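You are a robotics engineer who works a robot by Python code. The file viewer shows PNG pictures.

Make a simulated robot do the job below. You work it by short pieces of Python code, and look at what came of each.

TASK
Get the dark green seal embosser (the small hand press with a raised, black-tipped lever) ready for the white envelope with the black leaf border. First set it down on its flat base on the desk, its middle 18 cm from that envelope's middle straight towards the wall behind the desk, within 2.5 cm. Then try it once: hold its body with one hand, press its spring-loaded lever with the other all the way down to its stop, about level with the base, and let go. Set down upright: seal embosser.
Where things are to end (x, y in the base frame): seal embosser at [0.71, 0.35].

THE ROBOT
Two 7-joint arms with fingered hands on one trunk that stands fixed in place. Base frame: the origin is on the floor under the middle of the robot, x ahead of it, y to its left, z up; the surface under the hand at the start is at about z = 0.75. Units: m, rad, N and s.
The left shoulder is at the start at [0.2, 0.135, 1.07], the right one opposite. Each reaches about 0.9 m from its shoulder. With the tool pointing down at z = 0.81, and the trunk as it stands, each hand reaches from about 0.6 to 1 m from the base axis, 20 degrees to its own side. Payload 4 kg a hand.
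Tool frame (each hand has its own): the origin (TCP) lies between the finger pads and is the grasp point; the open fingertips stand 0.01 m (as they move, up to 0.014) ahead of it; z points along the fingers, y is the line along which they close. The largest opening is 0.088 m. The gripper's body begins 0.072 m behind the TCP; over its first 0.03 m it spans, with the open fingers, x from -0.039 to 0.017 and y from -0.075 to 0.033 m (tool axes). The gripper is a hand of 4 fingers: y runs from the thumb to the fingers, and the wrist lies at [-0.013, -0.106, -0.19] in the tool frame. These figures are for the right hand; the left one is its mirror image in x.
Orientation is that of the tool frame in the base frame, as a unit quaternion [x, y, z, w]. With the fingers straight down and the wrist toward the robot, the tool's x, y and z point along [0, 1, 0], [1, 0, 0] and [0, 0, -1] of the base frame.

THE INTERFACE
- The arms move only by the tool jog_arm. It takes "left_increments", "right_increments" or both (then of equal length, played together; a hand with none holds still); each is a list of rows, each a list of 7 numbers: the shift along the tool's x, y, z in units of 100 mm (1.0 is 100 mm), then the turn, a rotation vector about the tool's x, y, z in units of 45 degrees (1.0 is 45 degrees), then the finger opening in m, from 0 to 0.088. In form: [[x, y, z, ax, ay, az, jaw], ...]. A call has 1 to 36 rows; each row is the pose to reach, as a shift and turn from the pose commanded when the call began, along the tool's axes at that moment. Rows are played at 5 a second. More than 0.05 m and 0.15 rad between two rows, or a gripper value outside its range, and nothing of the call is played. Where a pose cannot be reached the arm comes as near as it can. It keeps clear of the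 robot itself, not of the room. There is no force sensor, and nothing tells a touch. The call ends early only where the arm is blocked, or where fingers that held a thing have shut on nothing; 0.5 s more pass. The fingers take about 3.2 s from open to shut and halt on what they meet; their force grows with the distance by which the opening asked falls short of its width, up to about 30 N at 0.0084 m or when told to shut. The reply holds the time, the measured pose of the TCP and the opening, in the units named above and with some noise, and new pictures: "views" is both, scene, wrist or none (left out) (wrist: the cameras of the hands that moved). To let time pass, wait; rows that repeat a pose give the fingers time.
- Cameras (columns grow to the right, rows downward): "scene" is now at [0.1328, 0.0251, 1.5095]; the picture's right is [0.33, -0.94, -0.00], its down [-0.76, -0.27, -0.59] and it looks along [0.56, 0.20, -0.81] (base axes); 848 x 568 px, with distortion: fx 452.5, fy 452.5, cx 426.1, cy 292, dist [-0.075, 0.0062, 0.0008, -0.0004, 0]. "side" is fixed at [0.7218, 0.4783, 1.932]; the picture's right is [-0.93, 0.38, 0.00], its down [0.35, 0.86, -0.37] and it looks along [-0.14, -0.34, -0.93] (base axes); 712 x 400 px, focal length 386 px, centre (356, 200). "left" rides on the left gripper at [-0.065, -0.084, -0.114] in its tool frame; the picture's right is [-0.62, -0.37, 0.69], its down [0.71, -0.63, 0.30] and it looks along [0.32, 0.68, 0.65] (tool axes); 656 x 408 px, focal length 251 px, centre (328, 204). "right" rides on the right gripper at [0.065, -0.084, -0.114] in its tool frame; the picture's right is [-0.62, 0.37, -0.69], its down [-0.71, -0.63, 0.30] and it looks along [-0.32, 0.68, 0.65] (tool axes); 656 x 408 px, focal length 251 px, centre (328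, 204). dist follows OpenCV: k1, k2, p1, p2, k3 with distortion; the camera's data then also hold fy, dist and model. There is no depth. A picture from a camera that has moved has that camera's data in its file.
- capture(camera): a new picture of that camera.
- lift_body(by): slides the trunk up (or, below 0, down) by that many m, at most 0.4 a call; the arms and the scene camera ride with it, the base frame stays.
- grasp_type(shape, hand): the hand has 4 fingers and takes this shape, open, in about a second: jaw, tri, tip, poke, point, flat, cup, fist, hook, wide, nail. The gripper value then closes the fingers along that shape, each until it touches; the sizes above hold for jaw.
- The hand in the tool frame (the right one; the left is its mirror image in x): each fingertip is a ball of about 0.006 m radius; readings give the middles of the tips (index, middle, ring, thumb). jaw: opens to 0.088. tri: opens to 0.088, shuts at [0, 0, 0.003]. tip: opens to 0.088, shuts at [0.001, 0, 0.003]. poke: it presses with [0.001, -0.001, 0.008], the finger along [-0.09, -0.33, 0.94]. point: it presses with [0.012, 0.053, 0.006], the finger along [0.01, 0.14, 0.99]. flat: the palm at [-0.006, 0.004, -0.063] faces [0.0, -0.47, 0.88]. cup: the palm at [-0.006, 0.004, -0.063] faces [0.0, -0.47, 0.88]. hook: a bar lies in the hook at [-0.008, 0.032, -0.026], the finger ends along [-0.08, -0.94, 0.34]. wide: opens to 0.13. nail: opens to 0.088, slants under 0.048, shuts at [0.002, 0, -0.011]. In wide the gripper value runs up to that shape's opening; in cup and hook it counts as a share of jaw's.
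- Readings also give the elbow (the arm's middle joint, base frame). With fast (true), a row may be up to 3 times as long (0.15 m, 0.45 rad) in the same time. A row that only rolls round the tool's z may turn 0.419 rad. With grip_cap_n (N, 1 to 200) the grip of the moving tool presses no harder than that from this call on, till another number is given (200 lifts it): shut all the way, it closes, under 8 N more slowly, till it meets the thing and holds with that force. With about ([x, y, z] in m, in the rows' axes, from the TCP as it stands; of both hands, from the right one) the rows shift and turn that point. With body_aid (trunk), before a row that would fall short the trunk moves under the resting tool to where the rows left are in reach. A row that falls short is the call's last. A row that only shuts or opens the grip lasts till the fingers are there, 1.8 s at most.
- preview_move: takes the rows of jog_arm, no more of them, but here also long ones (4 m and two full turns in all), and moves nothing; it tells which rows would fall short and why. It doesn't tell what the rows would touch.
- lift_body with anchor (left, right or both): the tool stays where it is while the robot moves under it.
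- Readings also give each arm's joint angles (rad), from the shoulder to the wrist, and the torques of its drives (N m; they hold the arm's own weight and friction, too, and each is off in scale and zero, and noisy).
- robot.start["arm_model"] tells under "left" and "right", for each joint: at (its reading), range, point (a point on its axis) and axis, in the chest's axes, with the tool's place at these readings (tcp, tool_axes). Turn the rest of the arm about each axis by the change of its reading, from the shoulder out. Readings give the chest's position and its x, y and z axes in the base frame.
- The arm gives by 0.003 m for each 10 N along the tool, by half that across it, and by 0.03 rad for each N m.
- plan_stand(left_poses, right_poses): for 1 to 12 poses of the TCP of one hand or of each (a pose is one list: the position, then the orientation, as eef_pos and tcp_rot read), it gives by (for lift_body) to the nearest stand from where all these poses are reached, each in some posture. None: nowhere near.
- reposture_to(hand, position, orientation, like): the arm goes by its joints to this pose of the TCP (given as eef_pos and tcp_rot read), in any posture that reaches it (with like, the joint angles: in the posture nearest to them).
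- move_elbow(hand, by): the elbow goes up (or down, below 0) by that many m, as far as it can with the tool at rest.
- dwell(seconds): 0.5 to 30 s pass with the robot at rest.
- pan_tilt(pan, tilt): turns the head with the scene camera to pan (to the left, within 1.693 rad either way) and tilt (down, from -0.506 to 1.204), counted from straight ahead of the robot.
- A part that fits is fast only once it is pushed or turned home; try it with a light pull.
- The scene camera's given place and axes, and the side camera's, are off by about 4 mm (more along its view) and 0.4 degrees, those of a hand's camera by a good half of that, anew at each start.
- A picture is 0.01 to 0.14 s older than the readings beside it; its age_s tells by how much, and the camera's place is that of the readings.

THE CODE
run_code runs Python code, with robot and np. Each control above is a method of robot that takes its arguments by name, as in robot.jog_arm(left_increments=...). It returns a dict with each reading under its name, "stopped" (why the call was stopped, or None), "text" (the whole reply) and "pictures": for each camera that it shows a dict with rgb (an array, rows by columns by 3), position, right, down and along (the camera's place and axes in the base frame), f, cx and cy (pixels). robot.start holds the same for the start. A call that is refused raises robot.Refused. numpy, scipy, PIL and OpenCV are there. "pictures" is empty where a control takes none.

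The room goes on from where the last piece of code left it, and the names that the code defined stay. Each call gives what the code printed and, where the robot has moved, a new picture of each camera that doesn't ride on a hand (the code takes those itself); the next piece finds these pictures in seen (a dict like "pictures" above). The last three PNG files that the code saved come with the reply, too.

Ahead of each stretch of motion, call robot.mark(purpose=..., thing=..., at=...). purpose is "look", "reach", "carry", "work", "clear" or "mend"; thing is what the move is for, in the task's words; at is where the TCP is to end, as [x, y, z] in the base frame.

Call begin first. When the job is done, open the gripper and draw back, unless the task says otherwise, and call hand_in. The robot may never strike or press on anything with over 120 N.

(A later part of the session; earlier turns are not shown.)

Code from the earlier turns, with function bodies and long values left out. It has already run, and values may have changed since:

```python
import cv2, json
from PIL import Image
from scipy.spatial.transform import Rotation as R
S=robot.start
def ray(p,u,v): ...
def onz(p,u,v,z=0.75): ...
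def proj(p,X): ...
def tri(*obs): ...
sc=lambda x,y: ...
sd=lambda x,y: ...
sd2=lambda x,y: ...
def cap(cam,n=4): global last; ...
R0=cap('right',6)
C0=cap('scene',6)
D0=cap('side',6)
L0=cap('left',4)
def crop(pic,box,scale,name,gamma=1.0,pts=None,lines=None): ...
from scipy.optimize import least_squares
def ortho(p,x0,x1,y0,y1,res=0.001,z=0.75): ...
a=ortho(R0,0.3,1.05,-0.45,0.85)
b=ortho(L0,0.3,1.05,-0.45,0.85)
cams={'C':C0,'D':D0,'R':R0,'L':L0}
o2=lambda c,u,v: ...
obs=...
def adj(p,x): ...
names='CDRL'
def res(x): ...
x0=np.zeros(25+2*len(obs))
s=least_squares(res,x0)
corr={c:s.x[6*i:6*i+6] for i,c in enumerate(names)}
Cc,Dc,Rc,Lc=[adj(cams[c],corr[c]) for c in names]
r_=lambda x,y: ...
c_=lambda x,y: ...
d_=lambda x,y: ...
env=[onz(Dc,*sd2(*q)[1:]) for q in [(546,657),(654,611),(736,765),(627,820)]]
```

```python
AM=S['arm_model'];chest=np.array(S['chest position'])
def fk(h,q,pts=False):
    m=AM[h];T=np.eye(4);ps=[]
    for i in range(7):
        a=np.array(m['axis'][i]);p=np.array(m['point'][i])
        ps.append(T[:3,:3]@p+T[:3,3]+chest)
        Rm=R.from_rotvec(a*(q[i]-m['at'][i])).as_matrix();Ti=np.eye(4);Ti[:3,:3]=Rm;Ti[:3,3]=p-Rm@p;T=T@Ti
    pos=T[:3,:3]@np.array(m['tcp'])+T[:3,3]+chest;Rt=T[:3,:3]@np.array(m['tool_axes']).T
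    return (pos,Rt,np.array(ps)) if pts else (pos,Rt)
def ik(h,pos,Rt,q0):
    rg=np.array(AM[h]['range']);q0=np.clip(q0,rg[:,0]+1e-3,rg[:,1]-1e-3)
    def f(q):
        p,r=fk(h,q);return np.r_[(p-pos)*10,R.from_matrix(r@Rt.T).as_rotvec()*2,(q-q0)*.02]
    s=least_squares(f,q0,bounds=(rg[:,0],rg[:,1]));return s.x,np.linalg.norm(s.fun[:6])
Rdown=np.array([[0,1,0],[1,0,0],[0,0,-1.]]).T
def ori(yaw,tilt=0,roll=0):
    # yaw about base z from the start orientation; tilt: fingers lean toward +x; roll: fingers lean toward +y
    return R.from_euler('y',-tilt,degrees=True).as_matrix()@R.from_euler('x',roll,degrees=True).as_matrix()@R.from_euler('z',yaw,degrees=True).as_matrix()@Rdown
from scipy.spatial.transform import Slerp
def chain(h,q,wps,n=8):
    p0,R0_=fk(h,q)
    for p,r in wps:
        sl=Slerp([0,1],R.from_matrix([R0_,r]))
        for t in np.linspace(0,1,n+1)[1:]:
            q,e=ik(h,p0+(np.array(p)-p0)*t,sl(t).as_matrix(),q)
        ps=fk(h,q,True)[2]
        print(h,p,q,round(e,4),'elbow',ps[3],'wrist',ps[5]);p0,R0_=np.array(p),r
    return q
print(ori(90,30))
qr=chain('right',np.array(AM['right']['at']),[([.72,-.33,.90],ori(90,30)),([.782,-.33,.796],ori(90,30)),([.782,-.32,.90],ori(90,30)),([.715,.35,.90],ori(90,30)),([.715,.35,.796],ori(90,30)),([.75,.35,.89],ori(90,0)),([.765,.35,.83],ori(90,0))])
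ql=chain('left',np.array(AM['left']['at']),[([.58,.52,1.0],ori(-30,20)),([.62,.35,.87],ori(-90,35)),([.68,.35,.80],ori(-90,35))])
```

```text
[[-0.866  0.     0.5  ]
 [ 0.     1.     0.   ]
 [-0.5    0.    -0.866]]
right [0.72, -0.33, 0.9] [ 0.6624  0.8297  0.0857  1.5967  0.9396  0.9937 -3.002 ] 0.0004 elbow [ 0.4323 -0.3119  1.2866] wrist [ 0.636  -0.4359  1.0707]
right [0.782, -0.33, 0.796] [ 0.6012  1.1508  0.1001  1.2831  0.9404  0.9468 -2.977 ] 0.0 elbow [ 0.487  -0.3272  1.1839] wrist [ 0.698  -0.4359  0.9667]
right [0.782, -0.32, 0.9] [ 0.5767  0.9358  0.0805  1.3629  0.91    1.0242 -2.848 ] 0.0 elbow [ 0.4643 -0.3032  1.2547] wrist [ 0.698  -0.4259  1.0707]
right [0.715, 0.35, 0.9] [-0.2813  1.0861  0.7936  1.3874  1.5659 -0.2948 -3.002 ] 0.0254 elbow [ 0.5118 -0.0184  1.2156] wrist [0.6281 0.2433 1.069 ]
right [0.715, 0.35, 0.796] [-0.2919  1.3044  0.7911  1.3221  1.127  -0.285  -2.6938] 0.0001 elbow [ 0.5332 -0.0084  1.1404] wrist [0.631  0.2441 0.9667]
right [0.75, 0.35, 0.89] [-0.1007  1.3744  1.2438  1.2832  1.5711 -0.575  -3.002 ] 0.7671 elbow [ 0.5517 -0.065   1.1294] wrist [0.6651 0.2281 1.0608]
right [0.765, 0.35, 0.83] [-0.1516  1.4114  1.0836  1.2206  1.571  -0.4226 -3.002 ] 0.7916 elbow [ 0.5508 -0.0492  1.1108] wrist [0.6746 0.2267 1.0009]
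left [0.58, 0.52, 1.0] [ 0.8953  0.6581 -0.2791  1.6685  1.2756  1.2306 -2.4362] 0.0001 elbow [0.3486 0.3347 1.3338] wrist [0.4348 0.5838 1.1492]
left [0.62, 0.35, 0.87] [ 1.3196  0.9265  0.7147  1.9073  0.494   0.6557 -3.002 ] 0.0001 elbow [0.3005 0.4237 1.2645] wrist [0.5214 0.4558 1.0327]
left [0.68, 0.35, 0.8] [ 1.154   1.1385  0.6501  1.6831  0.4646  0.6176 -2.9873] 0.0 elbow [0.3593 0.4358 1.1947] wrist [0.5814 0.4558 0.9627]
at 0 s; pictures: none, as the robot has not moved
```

```python
cmd={h:(np.array(S[h+'_eef_pos']),R.from_quat(S[h+'_tcp_rot']).as_matrix(),0.088) for h in ['left','right']}
def torows(h,poses):
    p0,r0,_=cmd[h]
    return [list(r0.T@(np.array(p)-p0)*10)+list(R.from_matrix(r0.T@r).as_rotvec()/(np.pi/4))+[float(g)] for p,r,g in poses]
def prev(**kw):
    r=robot.preview_move(**{h+'_increments':torows(h,v) for h,v in kw.items()});print(r['text']);return r
r=prev(right=[([.72,-.33,.90],ori(90,30),.06),([.782,-.33,.796],ori(90,30),.06),([.782,-.32,.88],ori(90,30),.06),([.715,.35,.88],ori(90,30),.06),([.715,.35,.796],ori(90,30),.06),([.68,.35,.80],ori(90,40),.06)])
print(r.keys())
r=prev(left=[([.58,.45,1.0],ori(-30,20),.06),([.62,.35,.87],ori(-90,35),.06),([.68,.35,.80],ori(-90,35),.06)])
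def nullscan(h,p,r,q):
    for q3 in np.arange(-1.2,1.3,.3):
        rg=np.array(AM[h]['range'])
        def f(x):
            pp,rr=fk(h,x);return np.r_[(pp-p)*10,R.from_matrix(rr@r.T).as_rotvec()*2,(x[2]-q3)]
        s=least_squares(f,q);print('  ',s.x,round(s.cost,5),fk(h,s.x,True)[2][3])
print('pick');nullscan('right',[.782,-.33,.796],ori(90,30),[ 0.6012,1.1508,0.1001,1.2831,0.9404,0.9468,-2.977 ])
print('place');nullscan('right',[.715,.35,.796],ori(90,30),[-0.2919,1.3044,0.7911,1.3221,1.127,-0.285,-2.6938])
print('lhold');nullscan('left',[.68,.35,.80],ori(-90,35),[ 1.154,1.1385,0.6501,1.6831,0.4646,0.6176,-2.9873])
```

```text
right hand would fall short: row 4, 5, 6 (row 4: the arm would meet the other arm; short by 0.143 m and 0.0 rad; another posture of the arm reaches the last pose; with body_aid the robot looks for a place from which the rows are in reach)
right fingertips at the last pose, as now bent (base frame): [[0.676, 0.399, 0.797], [0.688, 0.4, 0.805], [0.697, 0.4, 0.816], [0.68, 0.3, 0.8]]
dict_keys(['stopped', 'text', 'right hand would fall short', 'right fingertips at the last pose, as now bent (base frame)', 'pictures'])
every row is in reach
left fingertips at the last pose, as now bent (base frame): [[0.676, 0.301, 0.797], [0.688, 0.3, 0.804], [0.698, 0.3, 0.815], [0.679, 0.4, 0.8]]
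pick
   [-0.0205  1.5368 -1.2     1.2835  2.0518  1.7476 -3.0369] 0.0 [ 0.5626 -0.1627  1.0694]
   [ 0.0776  1.3667 -0.9     1.2834  1.7752  1.5411 -3.1106] 0.0 [ 0.5555 -0.1923  1.1211]
   [ 0.2139  1.244  -0.6     1.2833  1.529   1.3407 -3.127 ] 0.0 [ 0.5399 -0.2306  1.1574]
   [ 0.3735  1.1718 -0.3     1.2832  1.2903  1.1579 -3.0957] 0.0 [ 0.5192 -0.2719  1.178 ]
   [ 0.5439  1.1482  0.      1.2831  1.0345  0.9957 -3.0161] 0.0 [ 0.4954 -0.3135  1.1846]
   [ 0.7142  1.1719  0.3     1.2829  0.7321  0.859  -2.876 ] 0.0 [ 0.4697 -0.3539  1.178 ]
   [ 0.8737  1.2442  0.6     1.2828  0.352   0.763  -2.657 ] 0.0 [ 0.4427 -0.3914  1.1573]
   [ 1.0098  1.3669  0.9     1.2826 -0.1114  0.7388 -2.364 ] 0.0 [ 0.416 -0.423  1.121]
   [ 1.1078  1.537   1.2     1.2825 -0.593   0.8151 -2.0703] 0.0 [ 0.3932 -0.4429  1.0693]
place
   [-1.3052  1.5322 -1.2     1.3227  2.2979  0.9042 -2.1812] 0.0 [0.3293 0.2033 1.0708]
   [-1.2036  1.3561 -0.9     1.3227  2.161   0.7242 -2.3719] 0.0 [0.3565 0.1872 1.1246]
   [-1.063   1.23   -0.6     1.3226  2.0613  0.5464 -2.551 ] 0.0 [0.3896 0.16   1.1621]
   [-0.899   1.1562 -0.3     1.3225  2.0087  0.3763 -2.7414] 0.0 [0.424  0.1269 1.1833]
   [-0.724   1.1321  0.      1.3224  2.063   0.2139 -3.0195] 0.0 [0.4574 0.0909 1.1901]
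   [-0.549   1.1563  0.3     1.322  -0.3335 -0.0817 -0.8429] 0.0 [0.489  0.0533 1.1834]
   [-0.385   1.2302  0.6     1.3222  1.0092 -0.1706 -2.4167] 0.0 [0.5177 0.0152 1.1622]
   [-0.2446  1.3564  0.9     1.3221  1.135  -0.3552 -2.7984] 0.0 [ 0.5407 -0.0211  1.1249]
   [-0.1431  1.5324  1.2     1.322   1.0746 -0.5589 -3.0292] 0.0 [ 0.5534 -0.0501  1.0711]
lhold
   [-0.0344  1.5103 -1.2     1.6829  2.0126  1.9235 -3.4192] 0.0 [0.5628 0.1564 1.079 ]
   [ 0.1023  1.2749 -0.9     1.6829  1.7514  1.636  -3.5133] 0.0 [0.5479 0.1991 1.1537]
   [ 0.2832  1.1175 -0.6     1.6829  1.5483  1.3805 -3.5336] 0.0 [0.5193 0.2487 1.201 ]
   [ 0.4877  1.0303 -0.3     1.683   1.3634  1.1596 -3.507 ] 0.0 [0.4852 0.2973 1.2257]
   [ 0.7024  1.0026  0.      1.683   1.1653  0.9637 -3.4361] 0.0 [0.4483 0.3435 1.2333]
   [ 0.9171  1.0303  0.3     1.683   0.9148  0.7862 -3.3008] 0.0 [0.4089 0.3875 1.2256]
   [ 1.1217  1.1174  0.6     1.6831  0.5446  0.637  -3.047 ] 0.0 [0.3666 0.4292 1.2008]
   [ 1.3025  1.2748  0.9     1.683  -0.0232  0.5695 -2.6082] 0.0 [0.3225 0.4656 1.1535]
   [ 1.4392  1.5102  1.2     1.683  -0.6664  0.6744 -2.1177] 0.0 [0.2829 0.4873 1.0788]
at 0 s; pictures: scene, side
```

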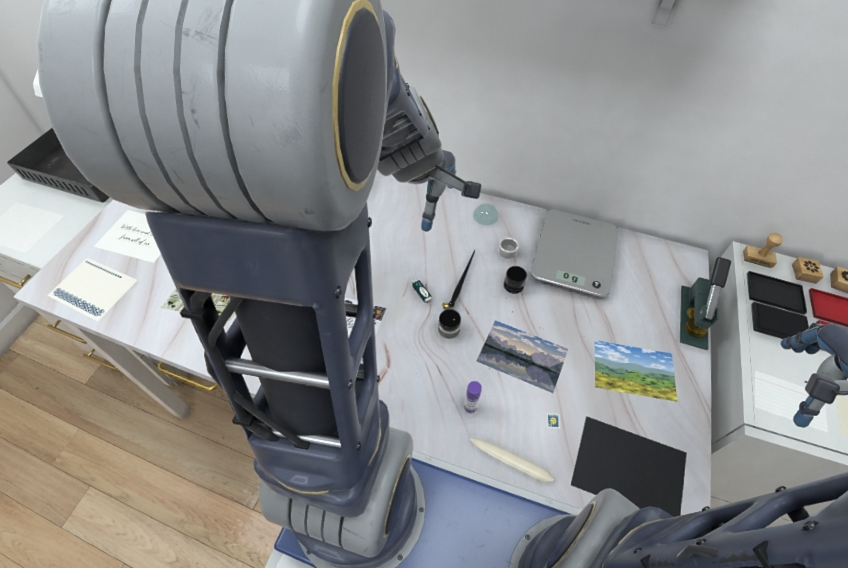

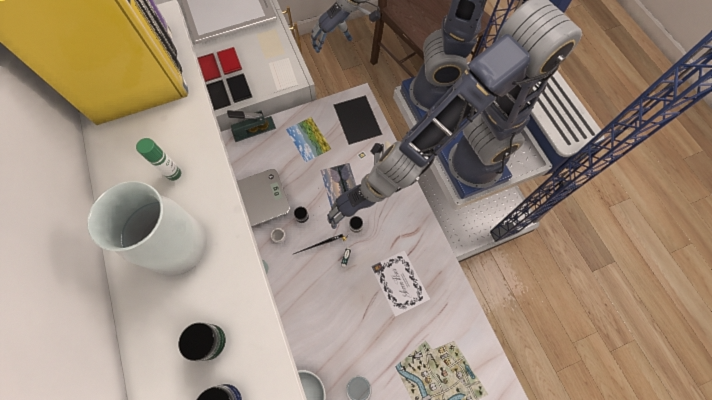

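```python
from scipy.interpolate import CubicSpline
from scipy.spatial.transform import RotationSpline
def ease(n,a=0.25):
    t=np.linspace(0,1,2001);v=np.minimum(1,np.minimum(t,1-t)/a);s=np.cumsum(v);s=(s-s[0])/(s[-1]-s[0])
    return np.interp(np.arange(1,n+1)/n,t,s)
def line(h,p,r,g,n,bulge=(0,0,0),frm=None):
    p0,r0,g0=frm or cmd[h];sl=Slerp([0,1],R.from_matrix([r0,r]))
    return [(p0+(np.array(p)-p0)*s+4*s*(1-s)*np.array(bulge),sl(s).as_matrix(),g0+(g-g0)*s) for s in ease(n)]
def show(r):
    print('t',r.get('time_s'),'stopped',r['stopped'])
    for h in ['left','right']:
        if h+'_eef_pos' in r:
            e=R.from_matrix(R.from_quat(r[h+'_tcp_rot']).as_matrix()@cmd[h][1].T).as_rotvec()
            print(h,r[h+'_eef_pos'],'err',np.array(r[h+'_eef_pos'])-cmd[h][0],e,'grip',r[h+'_grip_width'],'\n   q',r[h+'_joint angles'],'tau',r[h+'_joint torques'],'\n   tips',r[h+'_fingertips'],'elbow',r[h+'_elbow'])
    print('chest',r.get('chest position'))
def go(left=None,right=None,**kw):
    global last
    d={h:v for h,v in [('left',left),('right',right)] if v is not None}
    r=robot.jog_arm(**{h+'_increments':torows(h,v) for h,v in d.items()},**kw)
    for h,v in d.items(): cmd[h]=(np.array(v[-1][0]),v[-1][1],v[-1][2])
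    last=r;show(r)
    if r['stopped'] or 'short' in r['text']: print(r['text'])
    return r
G=np.array([.782,-.3305,.796]);RG=ori(90,30)
pre=G-0.10*RG[:,2]
pr=line('right',pre,RG,.062,18,bulge=(0,0,.02))
pl=line('left',[.59,.50,.94],ori(-75,35),.062,18,bulge=(0,0,.01))
a=prev(left=pl,right=pr)
if 'every row is in reach' in a['text']:
    robot.mark(purpose='reach',thing='seal embosser',at=pre.tolist())
    r=go(left=pl,right=pr)
    R1=cap('right');L1=cap('left')
    crop(R1,(0,0,656,408),2,'a.png',.7);crop(L1,(0,0,656,408),2,'b.png')
```

```text
every row is in reach
left fingertips at the last pose, as now bent (base frame): [[0.596, 0.452, 0.944], [0.608, 0.454, 0.951], [0.617, 0.458, 0.961], [0.579, 0.549, 0.933]]
right fingertips at the last pose, as now bent (base frame): [[0.728, -0.281, 0.879], [0.74, -0.28, 0.885], [0.751, -0.28, 0.895], [0.732, -0.38, 0.882]]
t 4.8 stopped None
left [0.5887, 0.5005, 0.9411] err [-0.0013  0.0005  0.0011] [-0.002   0.0023  0.0003] grip 0.0641 
   q [1.218, 0.836, 0.248, 1.538, 0.813, 1.218, -3.009] tau [-0.15, -17.3, 1.92, -4.51, 0.48, 0.53, -0.02] 
   tips [[-0.0045, 0.0373, 0.0041], [0.0093, 0.0376, 0.0041], [0.0232, 0.038, -0.0002], [-0.0003, -0.0381, 0.0022]] elbow [0.3084, 0.4065, 1.2842]
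right [0.7309, -0.33, 0.8822] err [-0.0011  0.0005 -0.0004] [ 0.0024 -0.0003 -0.0014] grip 0.062 
   q [0.639, 0.88, 0.066, 1.553, 0.963, 0.995, -3.016] tau [-0.29, -20.46, 0.74, -5.03, 0.36, 0.52, 0.1] 
   tips [[0.0053, 0.0367, 0.0044], [-0.0082, 0.0372, 0.0043], [-0.0228, 0.0379, -0.0001], [-0.0007, -0.0381, 0.0017]] elbow [0.444, -0.3143, 1.2731]
chest [0.2029, -0.0004, 1.0699]
at 5 s; pictures: scene, side, a.png, b.png
```

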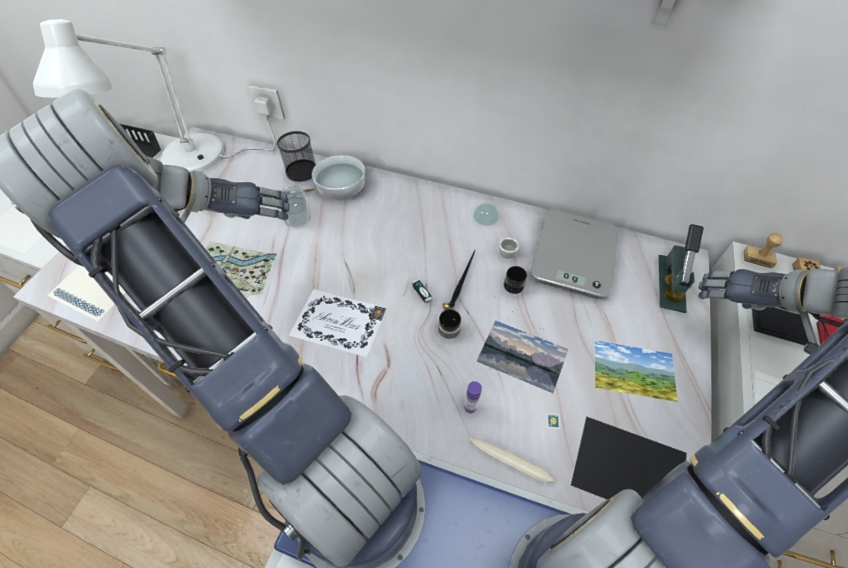

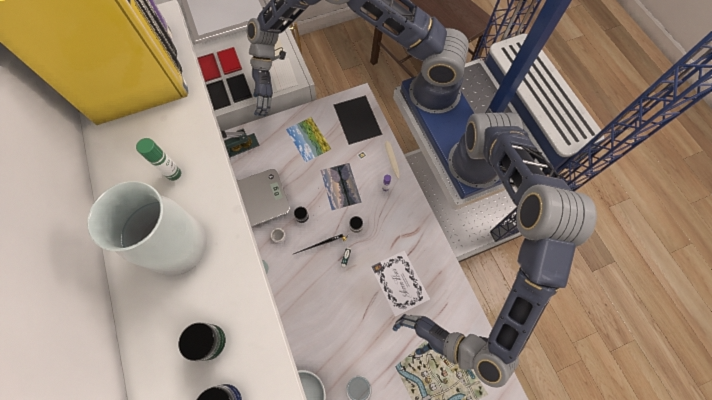

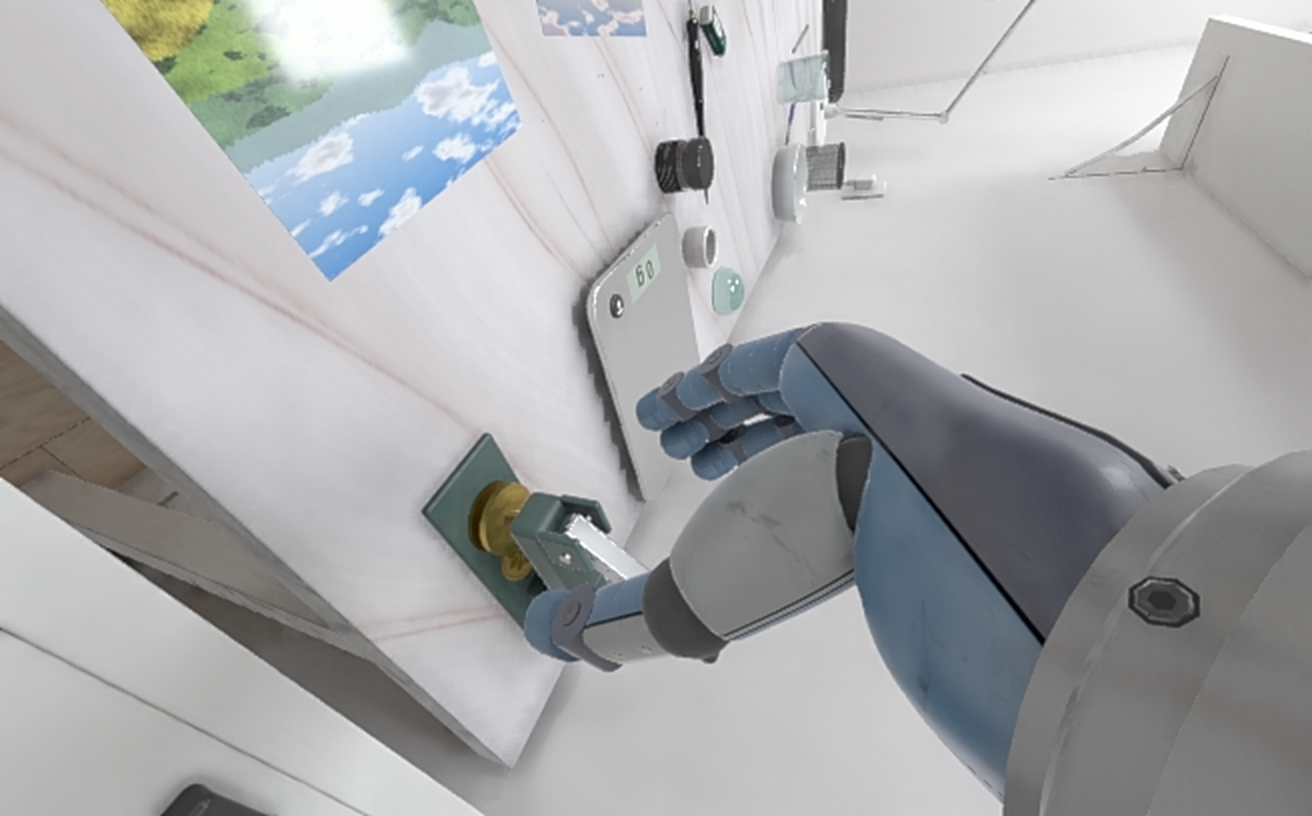

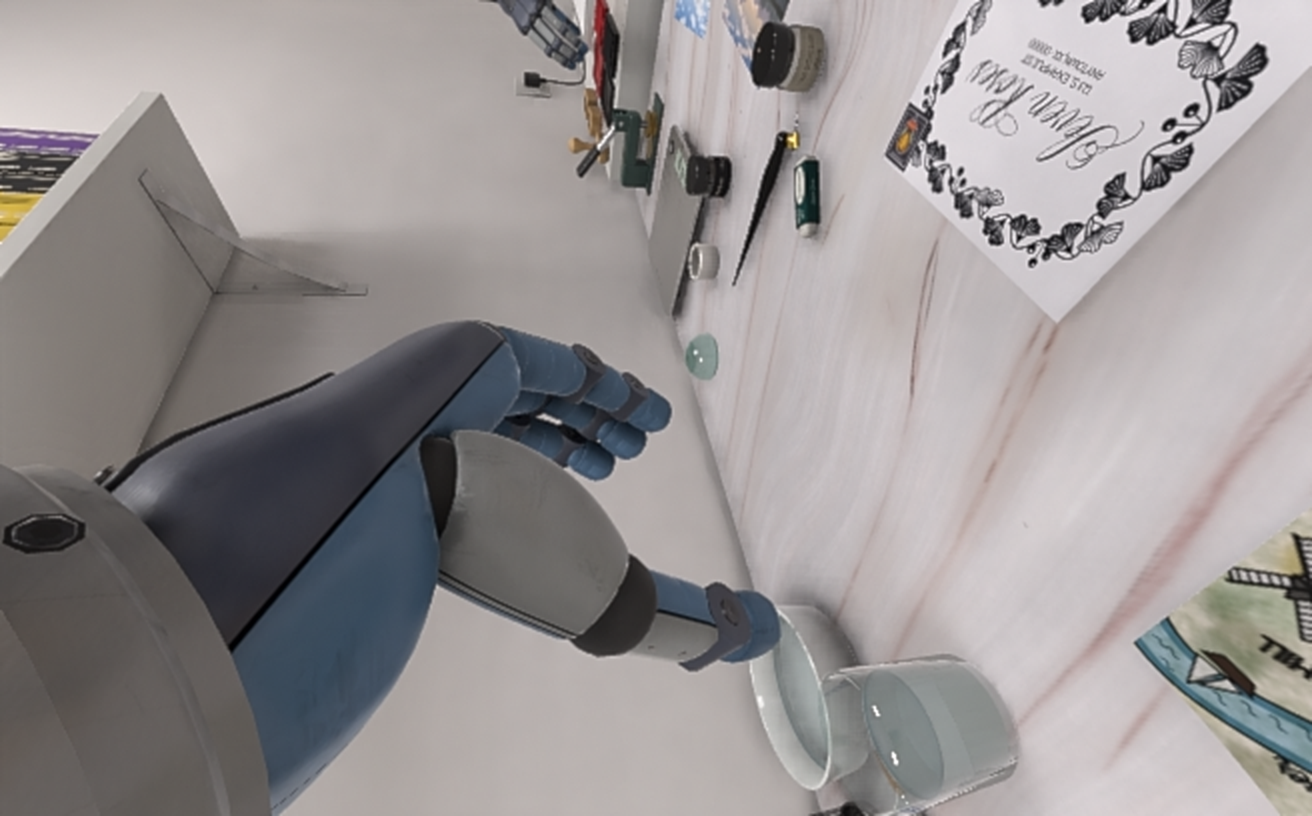

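```python
C1=adj(cap('scene',6),corr['C']);D1=adj(cap('side',6),corr['D']);R1=cap('right',6);L1=cap('left',6)
crop(R1,(200,205,340,335),8,'a.png',0.7)
crop(C1,(635,210,735,330),9,'b.png',0.65)
crop(L1,(275,35,345,105),14,'c.png',0.6)
```

```text
at 5 s; pictures: a.png, b.png, c.png
```

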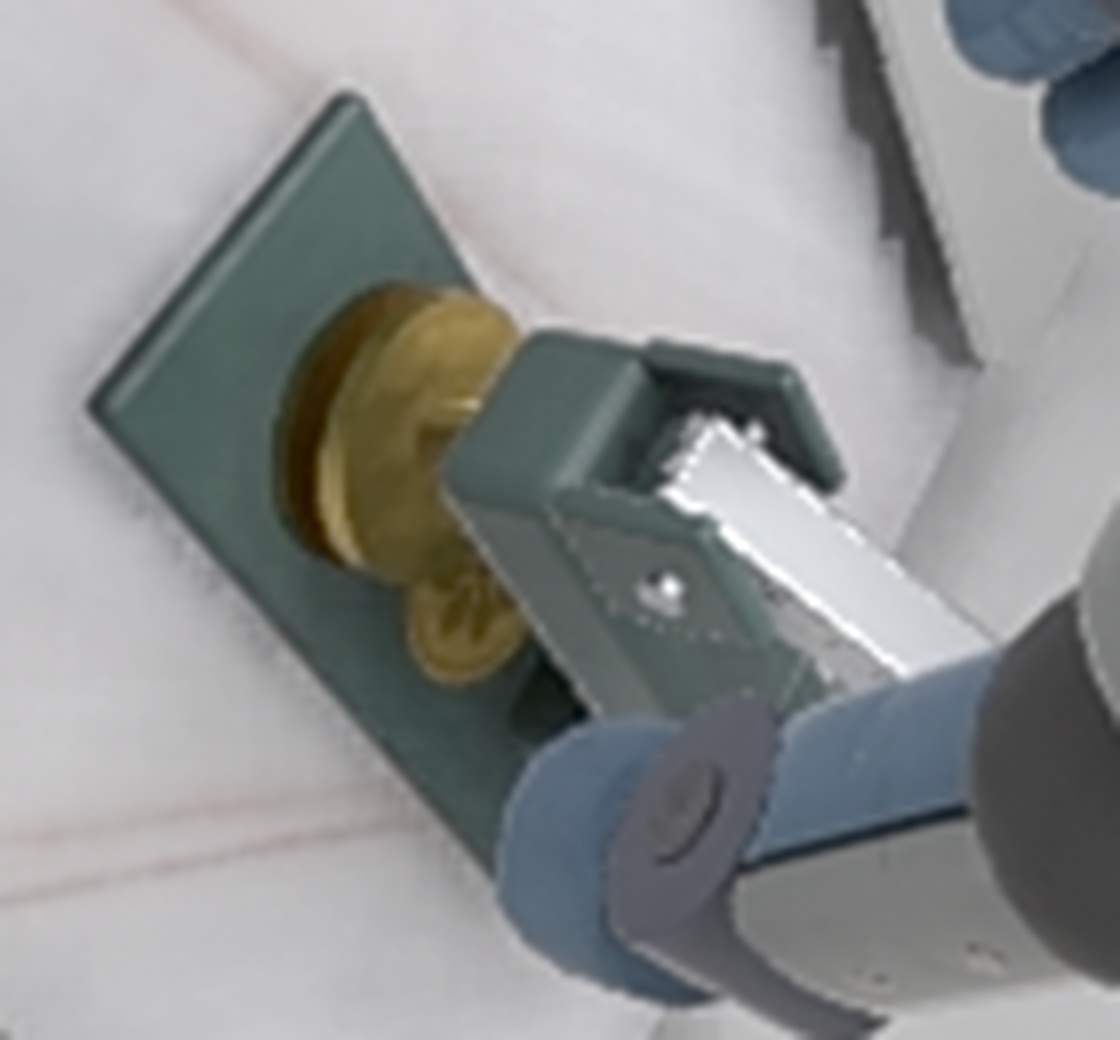

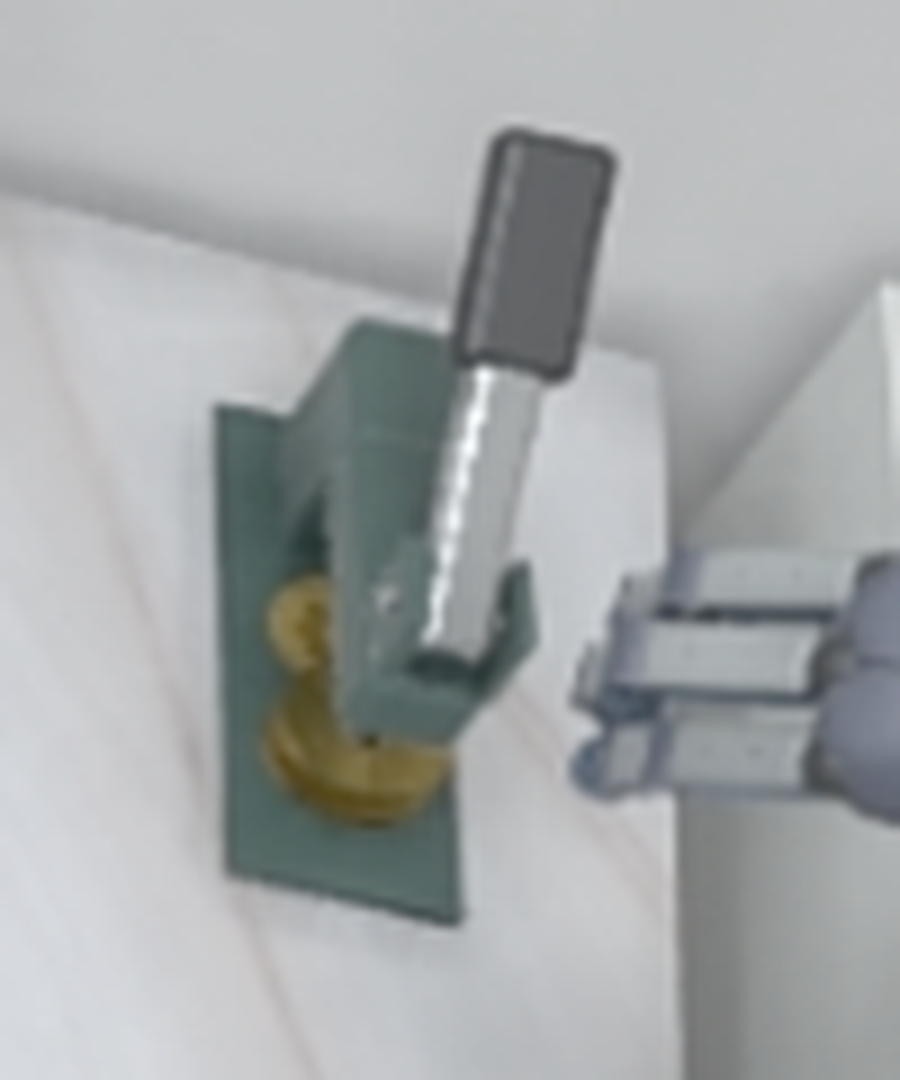

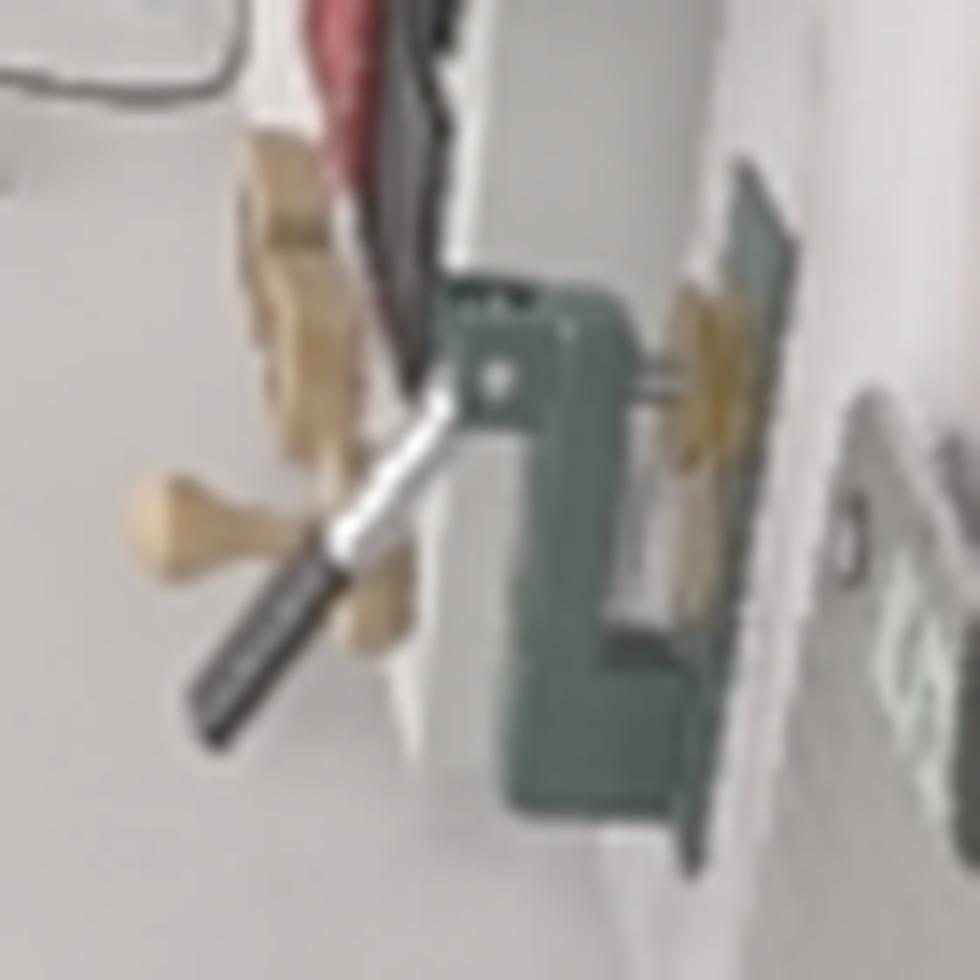

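```python
r_=lambda x,y:(R1,200+x/8-.5,205+y/8-.5)
c_=lambda x,y:(C1,635+x/9-.5,210+y/9-.5)
l_=lambda x,y:(L1,275+x/14-.5,35+y/14-.5)
for n,o in [('base FL',[r_(350,90),c_(228,868),l_(795,243)]),('base FR',[r_(95,408),c_(464,920),l_(742,155)]),('base BL',[c_(217,403),l_(692,878)]),
 ('pivot L',[c_(386,598),l_(497,378)]),('col top BL',[c_(355,318),l_(515,815)]),
 ('lever tip L',[c_(505,128),l_(195,725)]),
 ('cheek top FR',[r_(710,527),c_(540,640),l_(440,278)]),('cheek top BR',[r_(772,648),c_(527,562)]),
 ('arm front bottom R',[r_(438,478),c_(452,745)]),('arm front top R',[r_(555,500),c_(482,705)]),('arm front bottom L',[r_(535,328),c_(338,715),l_(640,325)]),
 ]:
    X,e=tri(*o);print(n,X,np.round(e,4))
print(onz(*r_(350,90),.755),onz(*r_(95,408),.755),onz(*r_(495,875),.754))
print(onz(*c_(228,868),.757),onz(*c_(464,920),.757),onz(*c_(217,403),.757))
print('card corner',tri((R1,330/2-.5,282/2-.5),(R0,*o2('R',1139,377)),(Cc,*o2('C',1136,373))), tri((R1,523/2-.5,124/2-.5),(R0,*o2('R',989,396)),(Cc,*o2('C',988,391))))
def box(x0,x1,w,z0,z1):
    c=np.array([[x,y,z] for x in (x0,x1) for y in(-w/2,w/2) for z in(z0,z1)])
    return [c[[i,j]] for i in range(8) for j in range(i) if bin(i^j).count('1')==1]
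PIV=np.array([-.036,0,.066])
def model(cx,cy,yaw,ang=34,z=.75):
    L=box(-.0725,.0725,.053,0,.005)+box(.021,.063,.027,.005,.055)+box(-.047,.021,.027,.035,.055)+box(-.047,-.025,.027,.055,.076)
    Rl=R.from_euler('y',-ang,degrees=True).as_matrix()
    L+=[l@Rl.T+PIV for l in box(.057,.110,.022,-.005,.005)+box(-.005,.057,.015,-.003,.003)]
    Rz=R.from_euler('z',yaw,degrees=True).as_matrix()
    return [l@Rz.T+[cx,cy,z] for l in L]
```

```text
base FL [ 0.7779 -0.2642  0.7535] [0.0026 0.0042 0.0032]
base FR [ 0.781  -0.3182  0.7545] [0.0028 0.0045 0.0029]
base BL [ 0.9201 -0.2506  0.7581] [0.0023 0.0023]
pivot L [ 0.8121 -0.2683  0.8179] [0.0015 0.0015]
col top BL [ 0.9151 -0.2664  0.8017] [0.002 0.002]
lever tip L [ 0.8974 -0.2656  0.8827] [0.0023 0.0023]
cheek top FR [ 0.8059 -0.3016  0.8244] [0.0025 0.0027 0.002 ]
cheek top BR [ 0.8363 -0.2997  0.8191] [0.0007 0.0007]
arm front bottom R [ 0.8135 -0.3011  0.777 ] [0.0008 0.0008]
arm front top R [ 0.8125 -0.3003  0.7949] [0.0002 0.0002]
arm front bottom L [ 0.8047 -0.2771  0.7829] [0.0033 0.0056 0.0042]
[ 0.7762 -0.2684  0.755 ] [ 0.7798 -0.3216  0.755 ] [ 0.9052 -0.3136  0.754 ]
[ 0.7778 -0.2596  0.757 ] [ 0.7817 -0.3136  0.757 ] [ 0.9245 -0.251   0.757 ]
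card corner (array([ 0.6767, -0.2914,  0.7448]), [0.0019159375005909094, 0.0019139213238582318, 0.0019099175564668653]) (array([ 0.6539, -0.1408,  0.7493]), [0.0031425719371342012, 0.001956462739584041, 0.0024588419015203786])
at 5 s; pictures: none, as the robot has not moved
```

```python
C1raw=cap('scene',6)
Image.fromarray(ortho(C1raw,0.3,1.05,-0.45,0.85)).save('a.png')
Image.fromarray(ortho(R1,0.3,1.05,-0.45,0.85)).save('b.png')
Image.fromarray(ortho(L1,0.3,1.05,-0.45,0.85)).save('c.png')
print(C1raw['position'],C1raw['along'],C0['position'],C0['along'])
for p,h in [(R1,'right'),(L1,'left')]:
    print(cmd[h][1].T@(p['position']-cmd[h][0]),cmd[h][1].T@p['along'])
for p,h in [(R0,'right'),(L0,'left')]:
    print(Rdown.T@(p['position']-S[h+'_eef_pos']),Rdown.T@p['along'])
```

```text
[0.1333 0.0255 1.5096] [ 0.5565  0.1973 -0.8071] [0.1328 0.0251 1.5095] [ 0.5569  0.1973 -0.8068]
[ 0.0662 -0.0834 -0.114 ] [-0.3245  0.6848  0.6525]
[-0.0649 -0.0832 -0.1163] [0.3248 0.6833 0.654 ]
[ 0.0657 -0.0833 -0.1123] [-0.3251  0.6816  0.6555]
[-0.0644 -0.0828 -0.1147] [0.3244 0.6829 0.6546]
at 5 s; pictures: a.png, b.png, c.png
```

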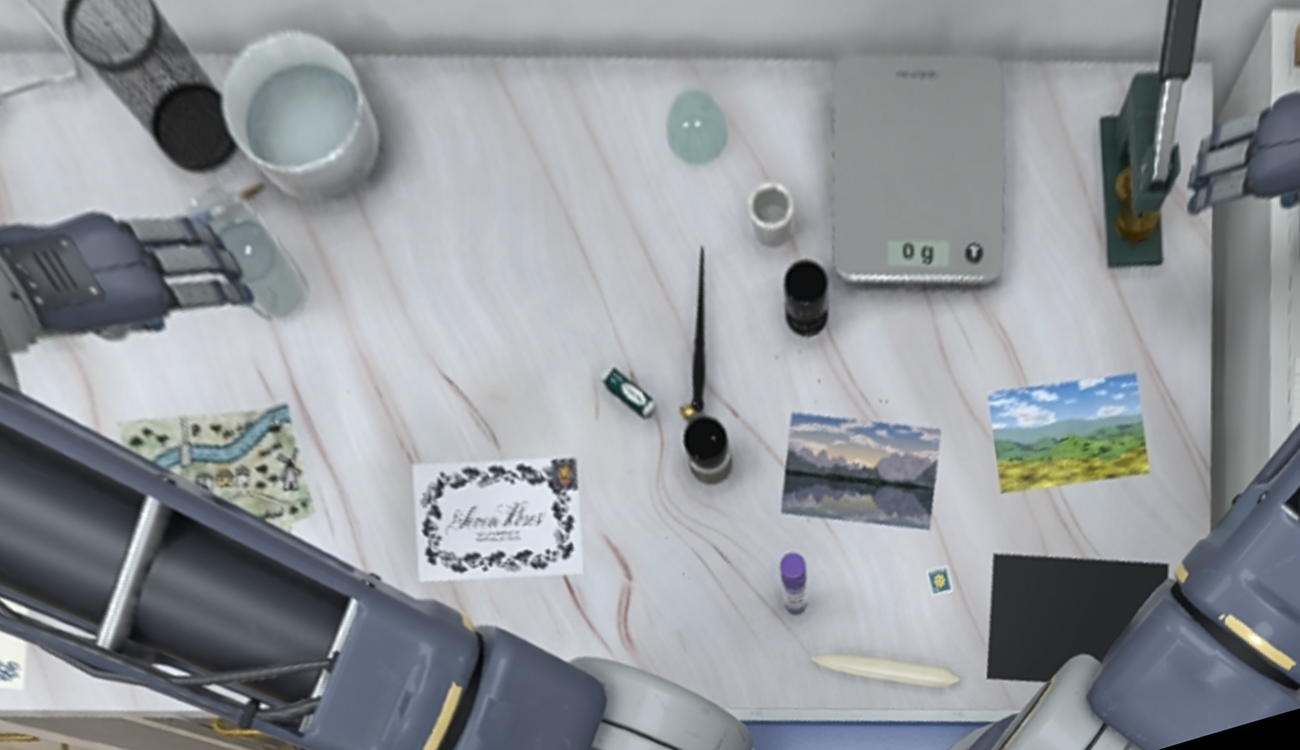

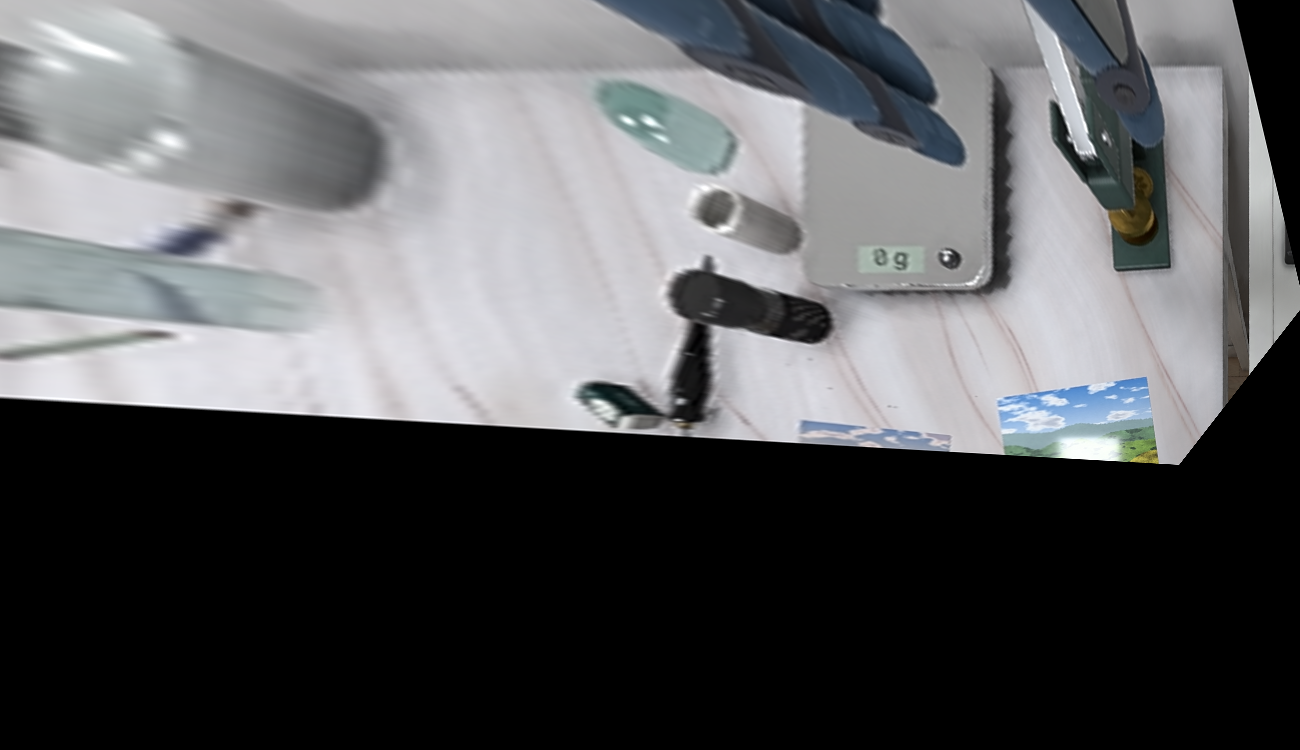

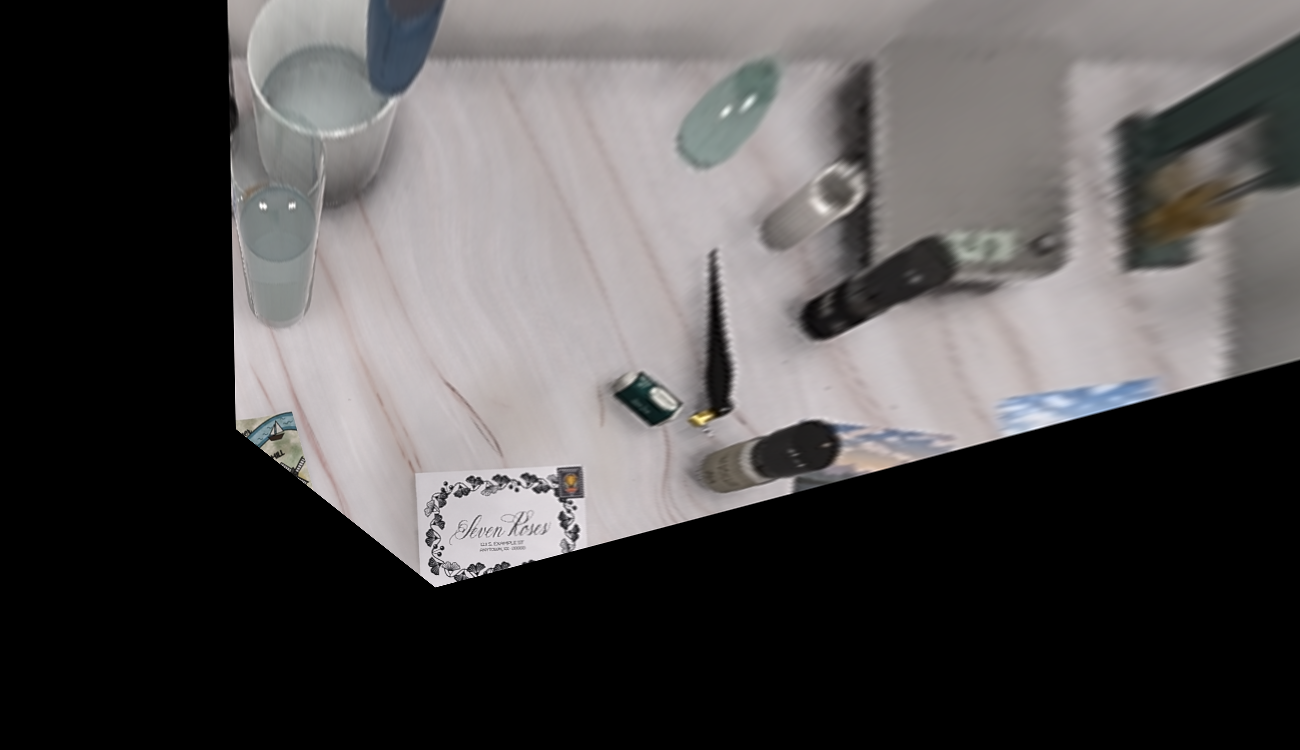

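```python
cams.update({'R1':R1,'L1':L1,'C1':C1raw})
obs[0]['R1']=(997,397);obs[1]['R1']=(1146.5,377);obs[7]['R1']=(951,436);obs[9]['R1']=(801,420)
obs[10]['L1']=(582,467);obs[11]['L1']=(584,498)
obs2=obs+[{'C1':(413,464),'D':(422,472),'L1':(416,473)},{'C1':(289,404),'D':(300,416),'L1':(292,411)},{'C1':(1212,62),'R1':(1222,66)},{'C1':(582,572),'D':(593,581)},{'C1':(419,581),'D':(429,590)}]
def adjc(p,x):
    B=np.stack([p['right'],p['down'],p['along']],1);return adj(p,np.r_[B@x[:3],B@x[3:6]])
ks=list(cams)
def res2(x):
    r=[];cc={}
    for i,c in enumerate(names):
        s=1 if c in 'CD' else .6
        r+=list(x[6*i:6*i+3]/(np.array([.003,.003,.005])*s))+list(x[6*i+3:6*i+6]/(.005*s))
    for k,c in enumerate(ks):
        i=names.index(c[0]);e=x[25+6*k:31+6*k];cc[c]=adjc(cams[c],x[6*i:6*i+6]+e);r+=list(e/np.array([.0005]*3+[.001]*3))
    z=0.75+x[24];r.append(x[24]/.005);b=25+6*len(ks)
    for j,o in enumerate(obs2):
        X=[x[b+2*j],x[b+1+2*j],z]
        for c,uv in o.items(): r+=list((proj(cc[c],X)[0]-o2(c,*uv))/.5)
    return np.array(r)
b=25+6*len(ks);x0=np.zeros(b+2*len(obs2))
for j,o in enumerate(obs2):
    u,v=list(o.values())[0];x0[b+2*j:b+2+2*j]=[1.05-v*.001,.85-u*.001]
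s=least_squares(res2,x0);print(s.cost,s.x[:24].reshape(4,6),s.x[24]);sd_=np.sqrt(np.diag(np.linalg.inv(s.jac.T@s.jac)));print(sd_[24],sd_[b:b+4])
cor={c:s.x[6*i:6*i+6] for i,c in enumerate(names)};ZD=.75+s.x[24]
def capc(cam,n=4): return adjc(cap(cam,n),cor[{'scene':'C','side':'D','right':'R','left':'L'}[cam]])
R1c,L1c,C1c=adjc(R1,cor['R']),adjc(L1,cor['L']),adjc(C1raw,cor['C'])
r_=lambda x,y:(R1c,200+x/8-.5,205+y/8-.5)
c_=lambda x,y:(C1c,635+x/9-.5,210+y/9-.5)
l_=lambda x,y:(L1c,275+x/14-.5,35+y/14-.5)
for n,o in [('base FL',[r_(350,90),c_(228,868),l_(795,243)]),('base FR',[r_(95,408),c_(464,920),l_(742,155)]),('base BL',[c_(217,403),l_(692,878)]),
 ('pivot L',[c_(386,598),l_(497,378)]),('col top BL',[c_(355,318),l_(515,815)]),
 ('lever tip L',[c_(505,128),l_(195,725)]),
 ('cheek top FR',[r_(710,527),c_(540,640),l_(440,278)]),('arm front bottom L',[r_(535,328),c_(338,715),l_(640,325)]),
 ]:
    X,e=tri(*o);print(n,X,np.round(e,4))
print('env',np.mean([onz(C1c,*o2('C1',*q),ZD) for q in [(413,464),(577,457),(582,572),(419,581)]],0))
M=model(.851,-.288,3.6)
tips=np.array(r['right_fingertips'])@R.from_quat(r['right_tcp_rot']).as_matrix().T+r['right_eef_pos']
crop(R1c,(200,185,380,335),7,'a.png',0.7,lines=M,pts=tips)
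crop(C1c,(635,210,735,330),9,'b.png',0.65,lines=M,pts=tips)
crop(L1c,(275,15,345,105),12,'c.png',0.6,lines=M,pts=tips)
```

```text
15.984957741150675 [[-0.0002  0.001  -0.0085 -0.0036  0.0021 -0.0046]
 [-0.0004  0.0006  0.0007 -0.0047  0.0015  0.0034]
 [ 0.0022  0.      0.0026 -0.0022  0.0023 -0.0001]
 [ 0.0016  0.0005  0.0045 -0.0029  0.0002 -0.0023]] 0.0008173235667313725
0.0011647214129112391 [0.0008 0.0008 0.0009 0.0009]
base FL [ 0.7809 -0.2637  0.7534] [0.0005 0.0006 0.0011]
base FR [ 0.7844 -0.3178  0.7541] [0.0001 0.0007 0.0007]
base BL [ 0.9272 -0.2548  0.7542] [0.0011 0.0011]
pivot L [ 0.8187 -0.2726  0.8143] [0.0001 0.0001]
col top BL [ 0.9224 -0.2707  0.7979] [0.0009 0.0009]
lever tip L [ 0.9048 -0.2698  0.8794] [0.0012 0.0012]
cheek top FR [ 0.8092 -0.3012  0.8242] [0.0011 0.0011 0.0011]
arm front bottom L [ 0.8079 -0.2766  0.7827] [0.0009 0.002  0.0021]
env [0.5252 0.3487 0.7508]
at 5 s; pictures: a.png, b.png, c.png
```

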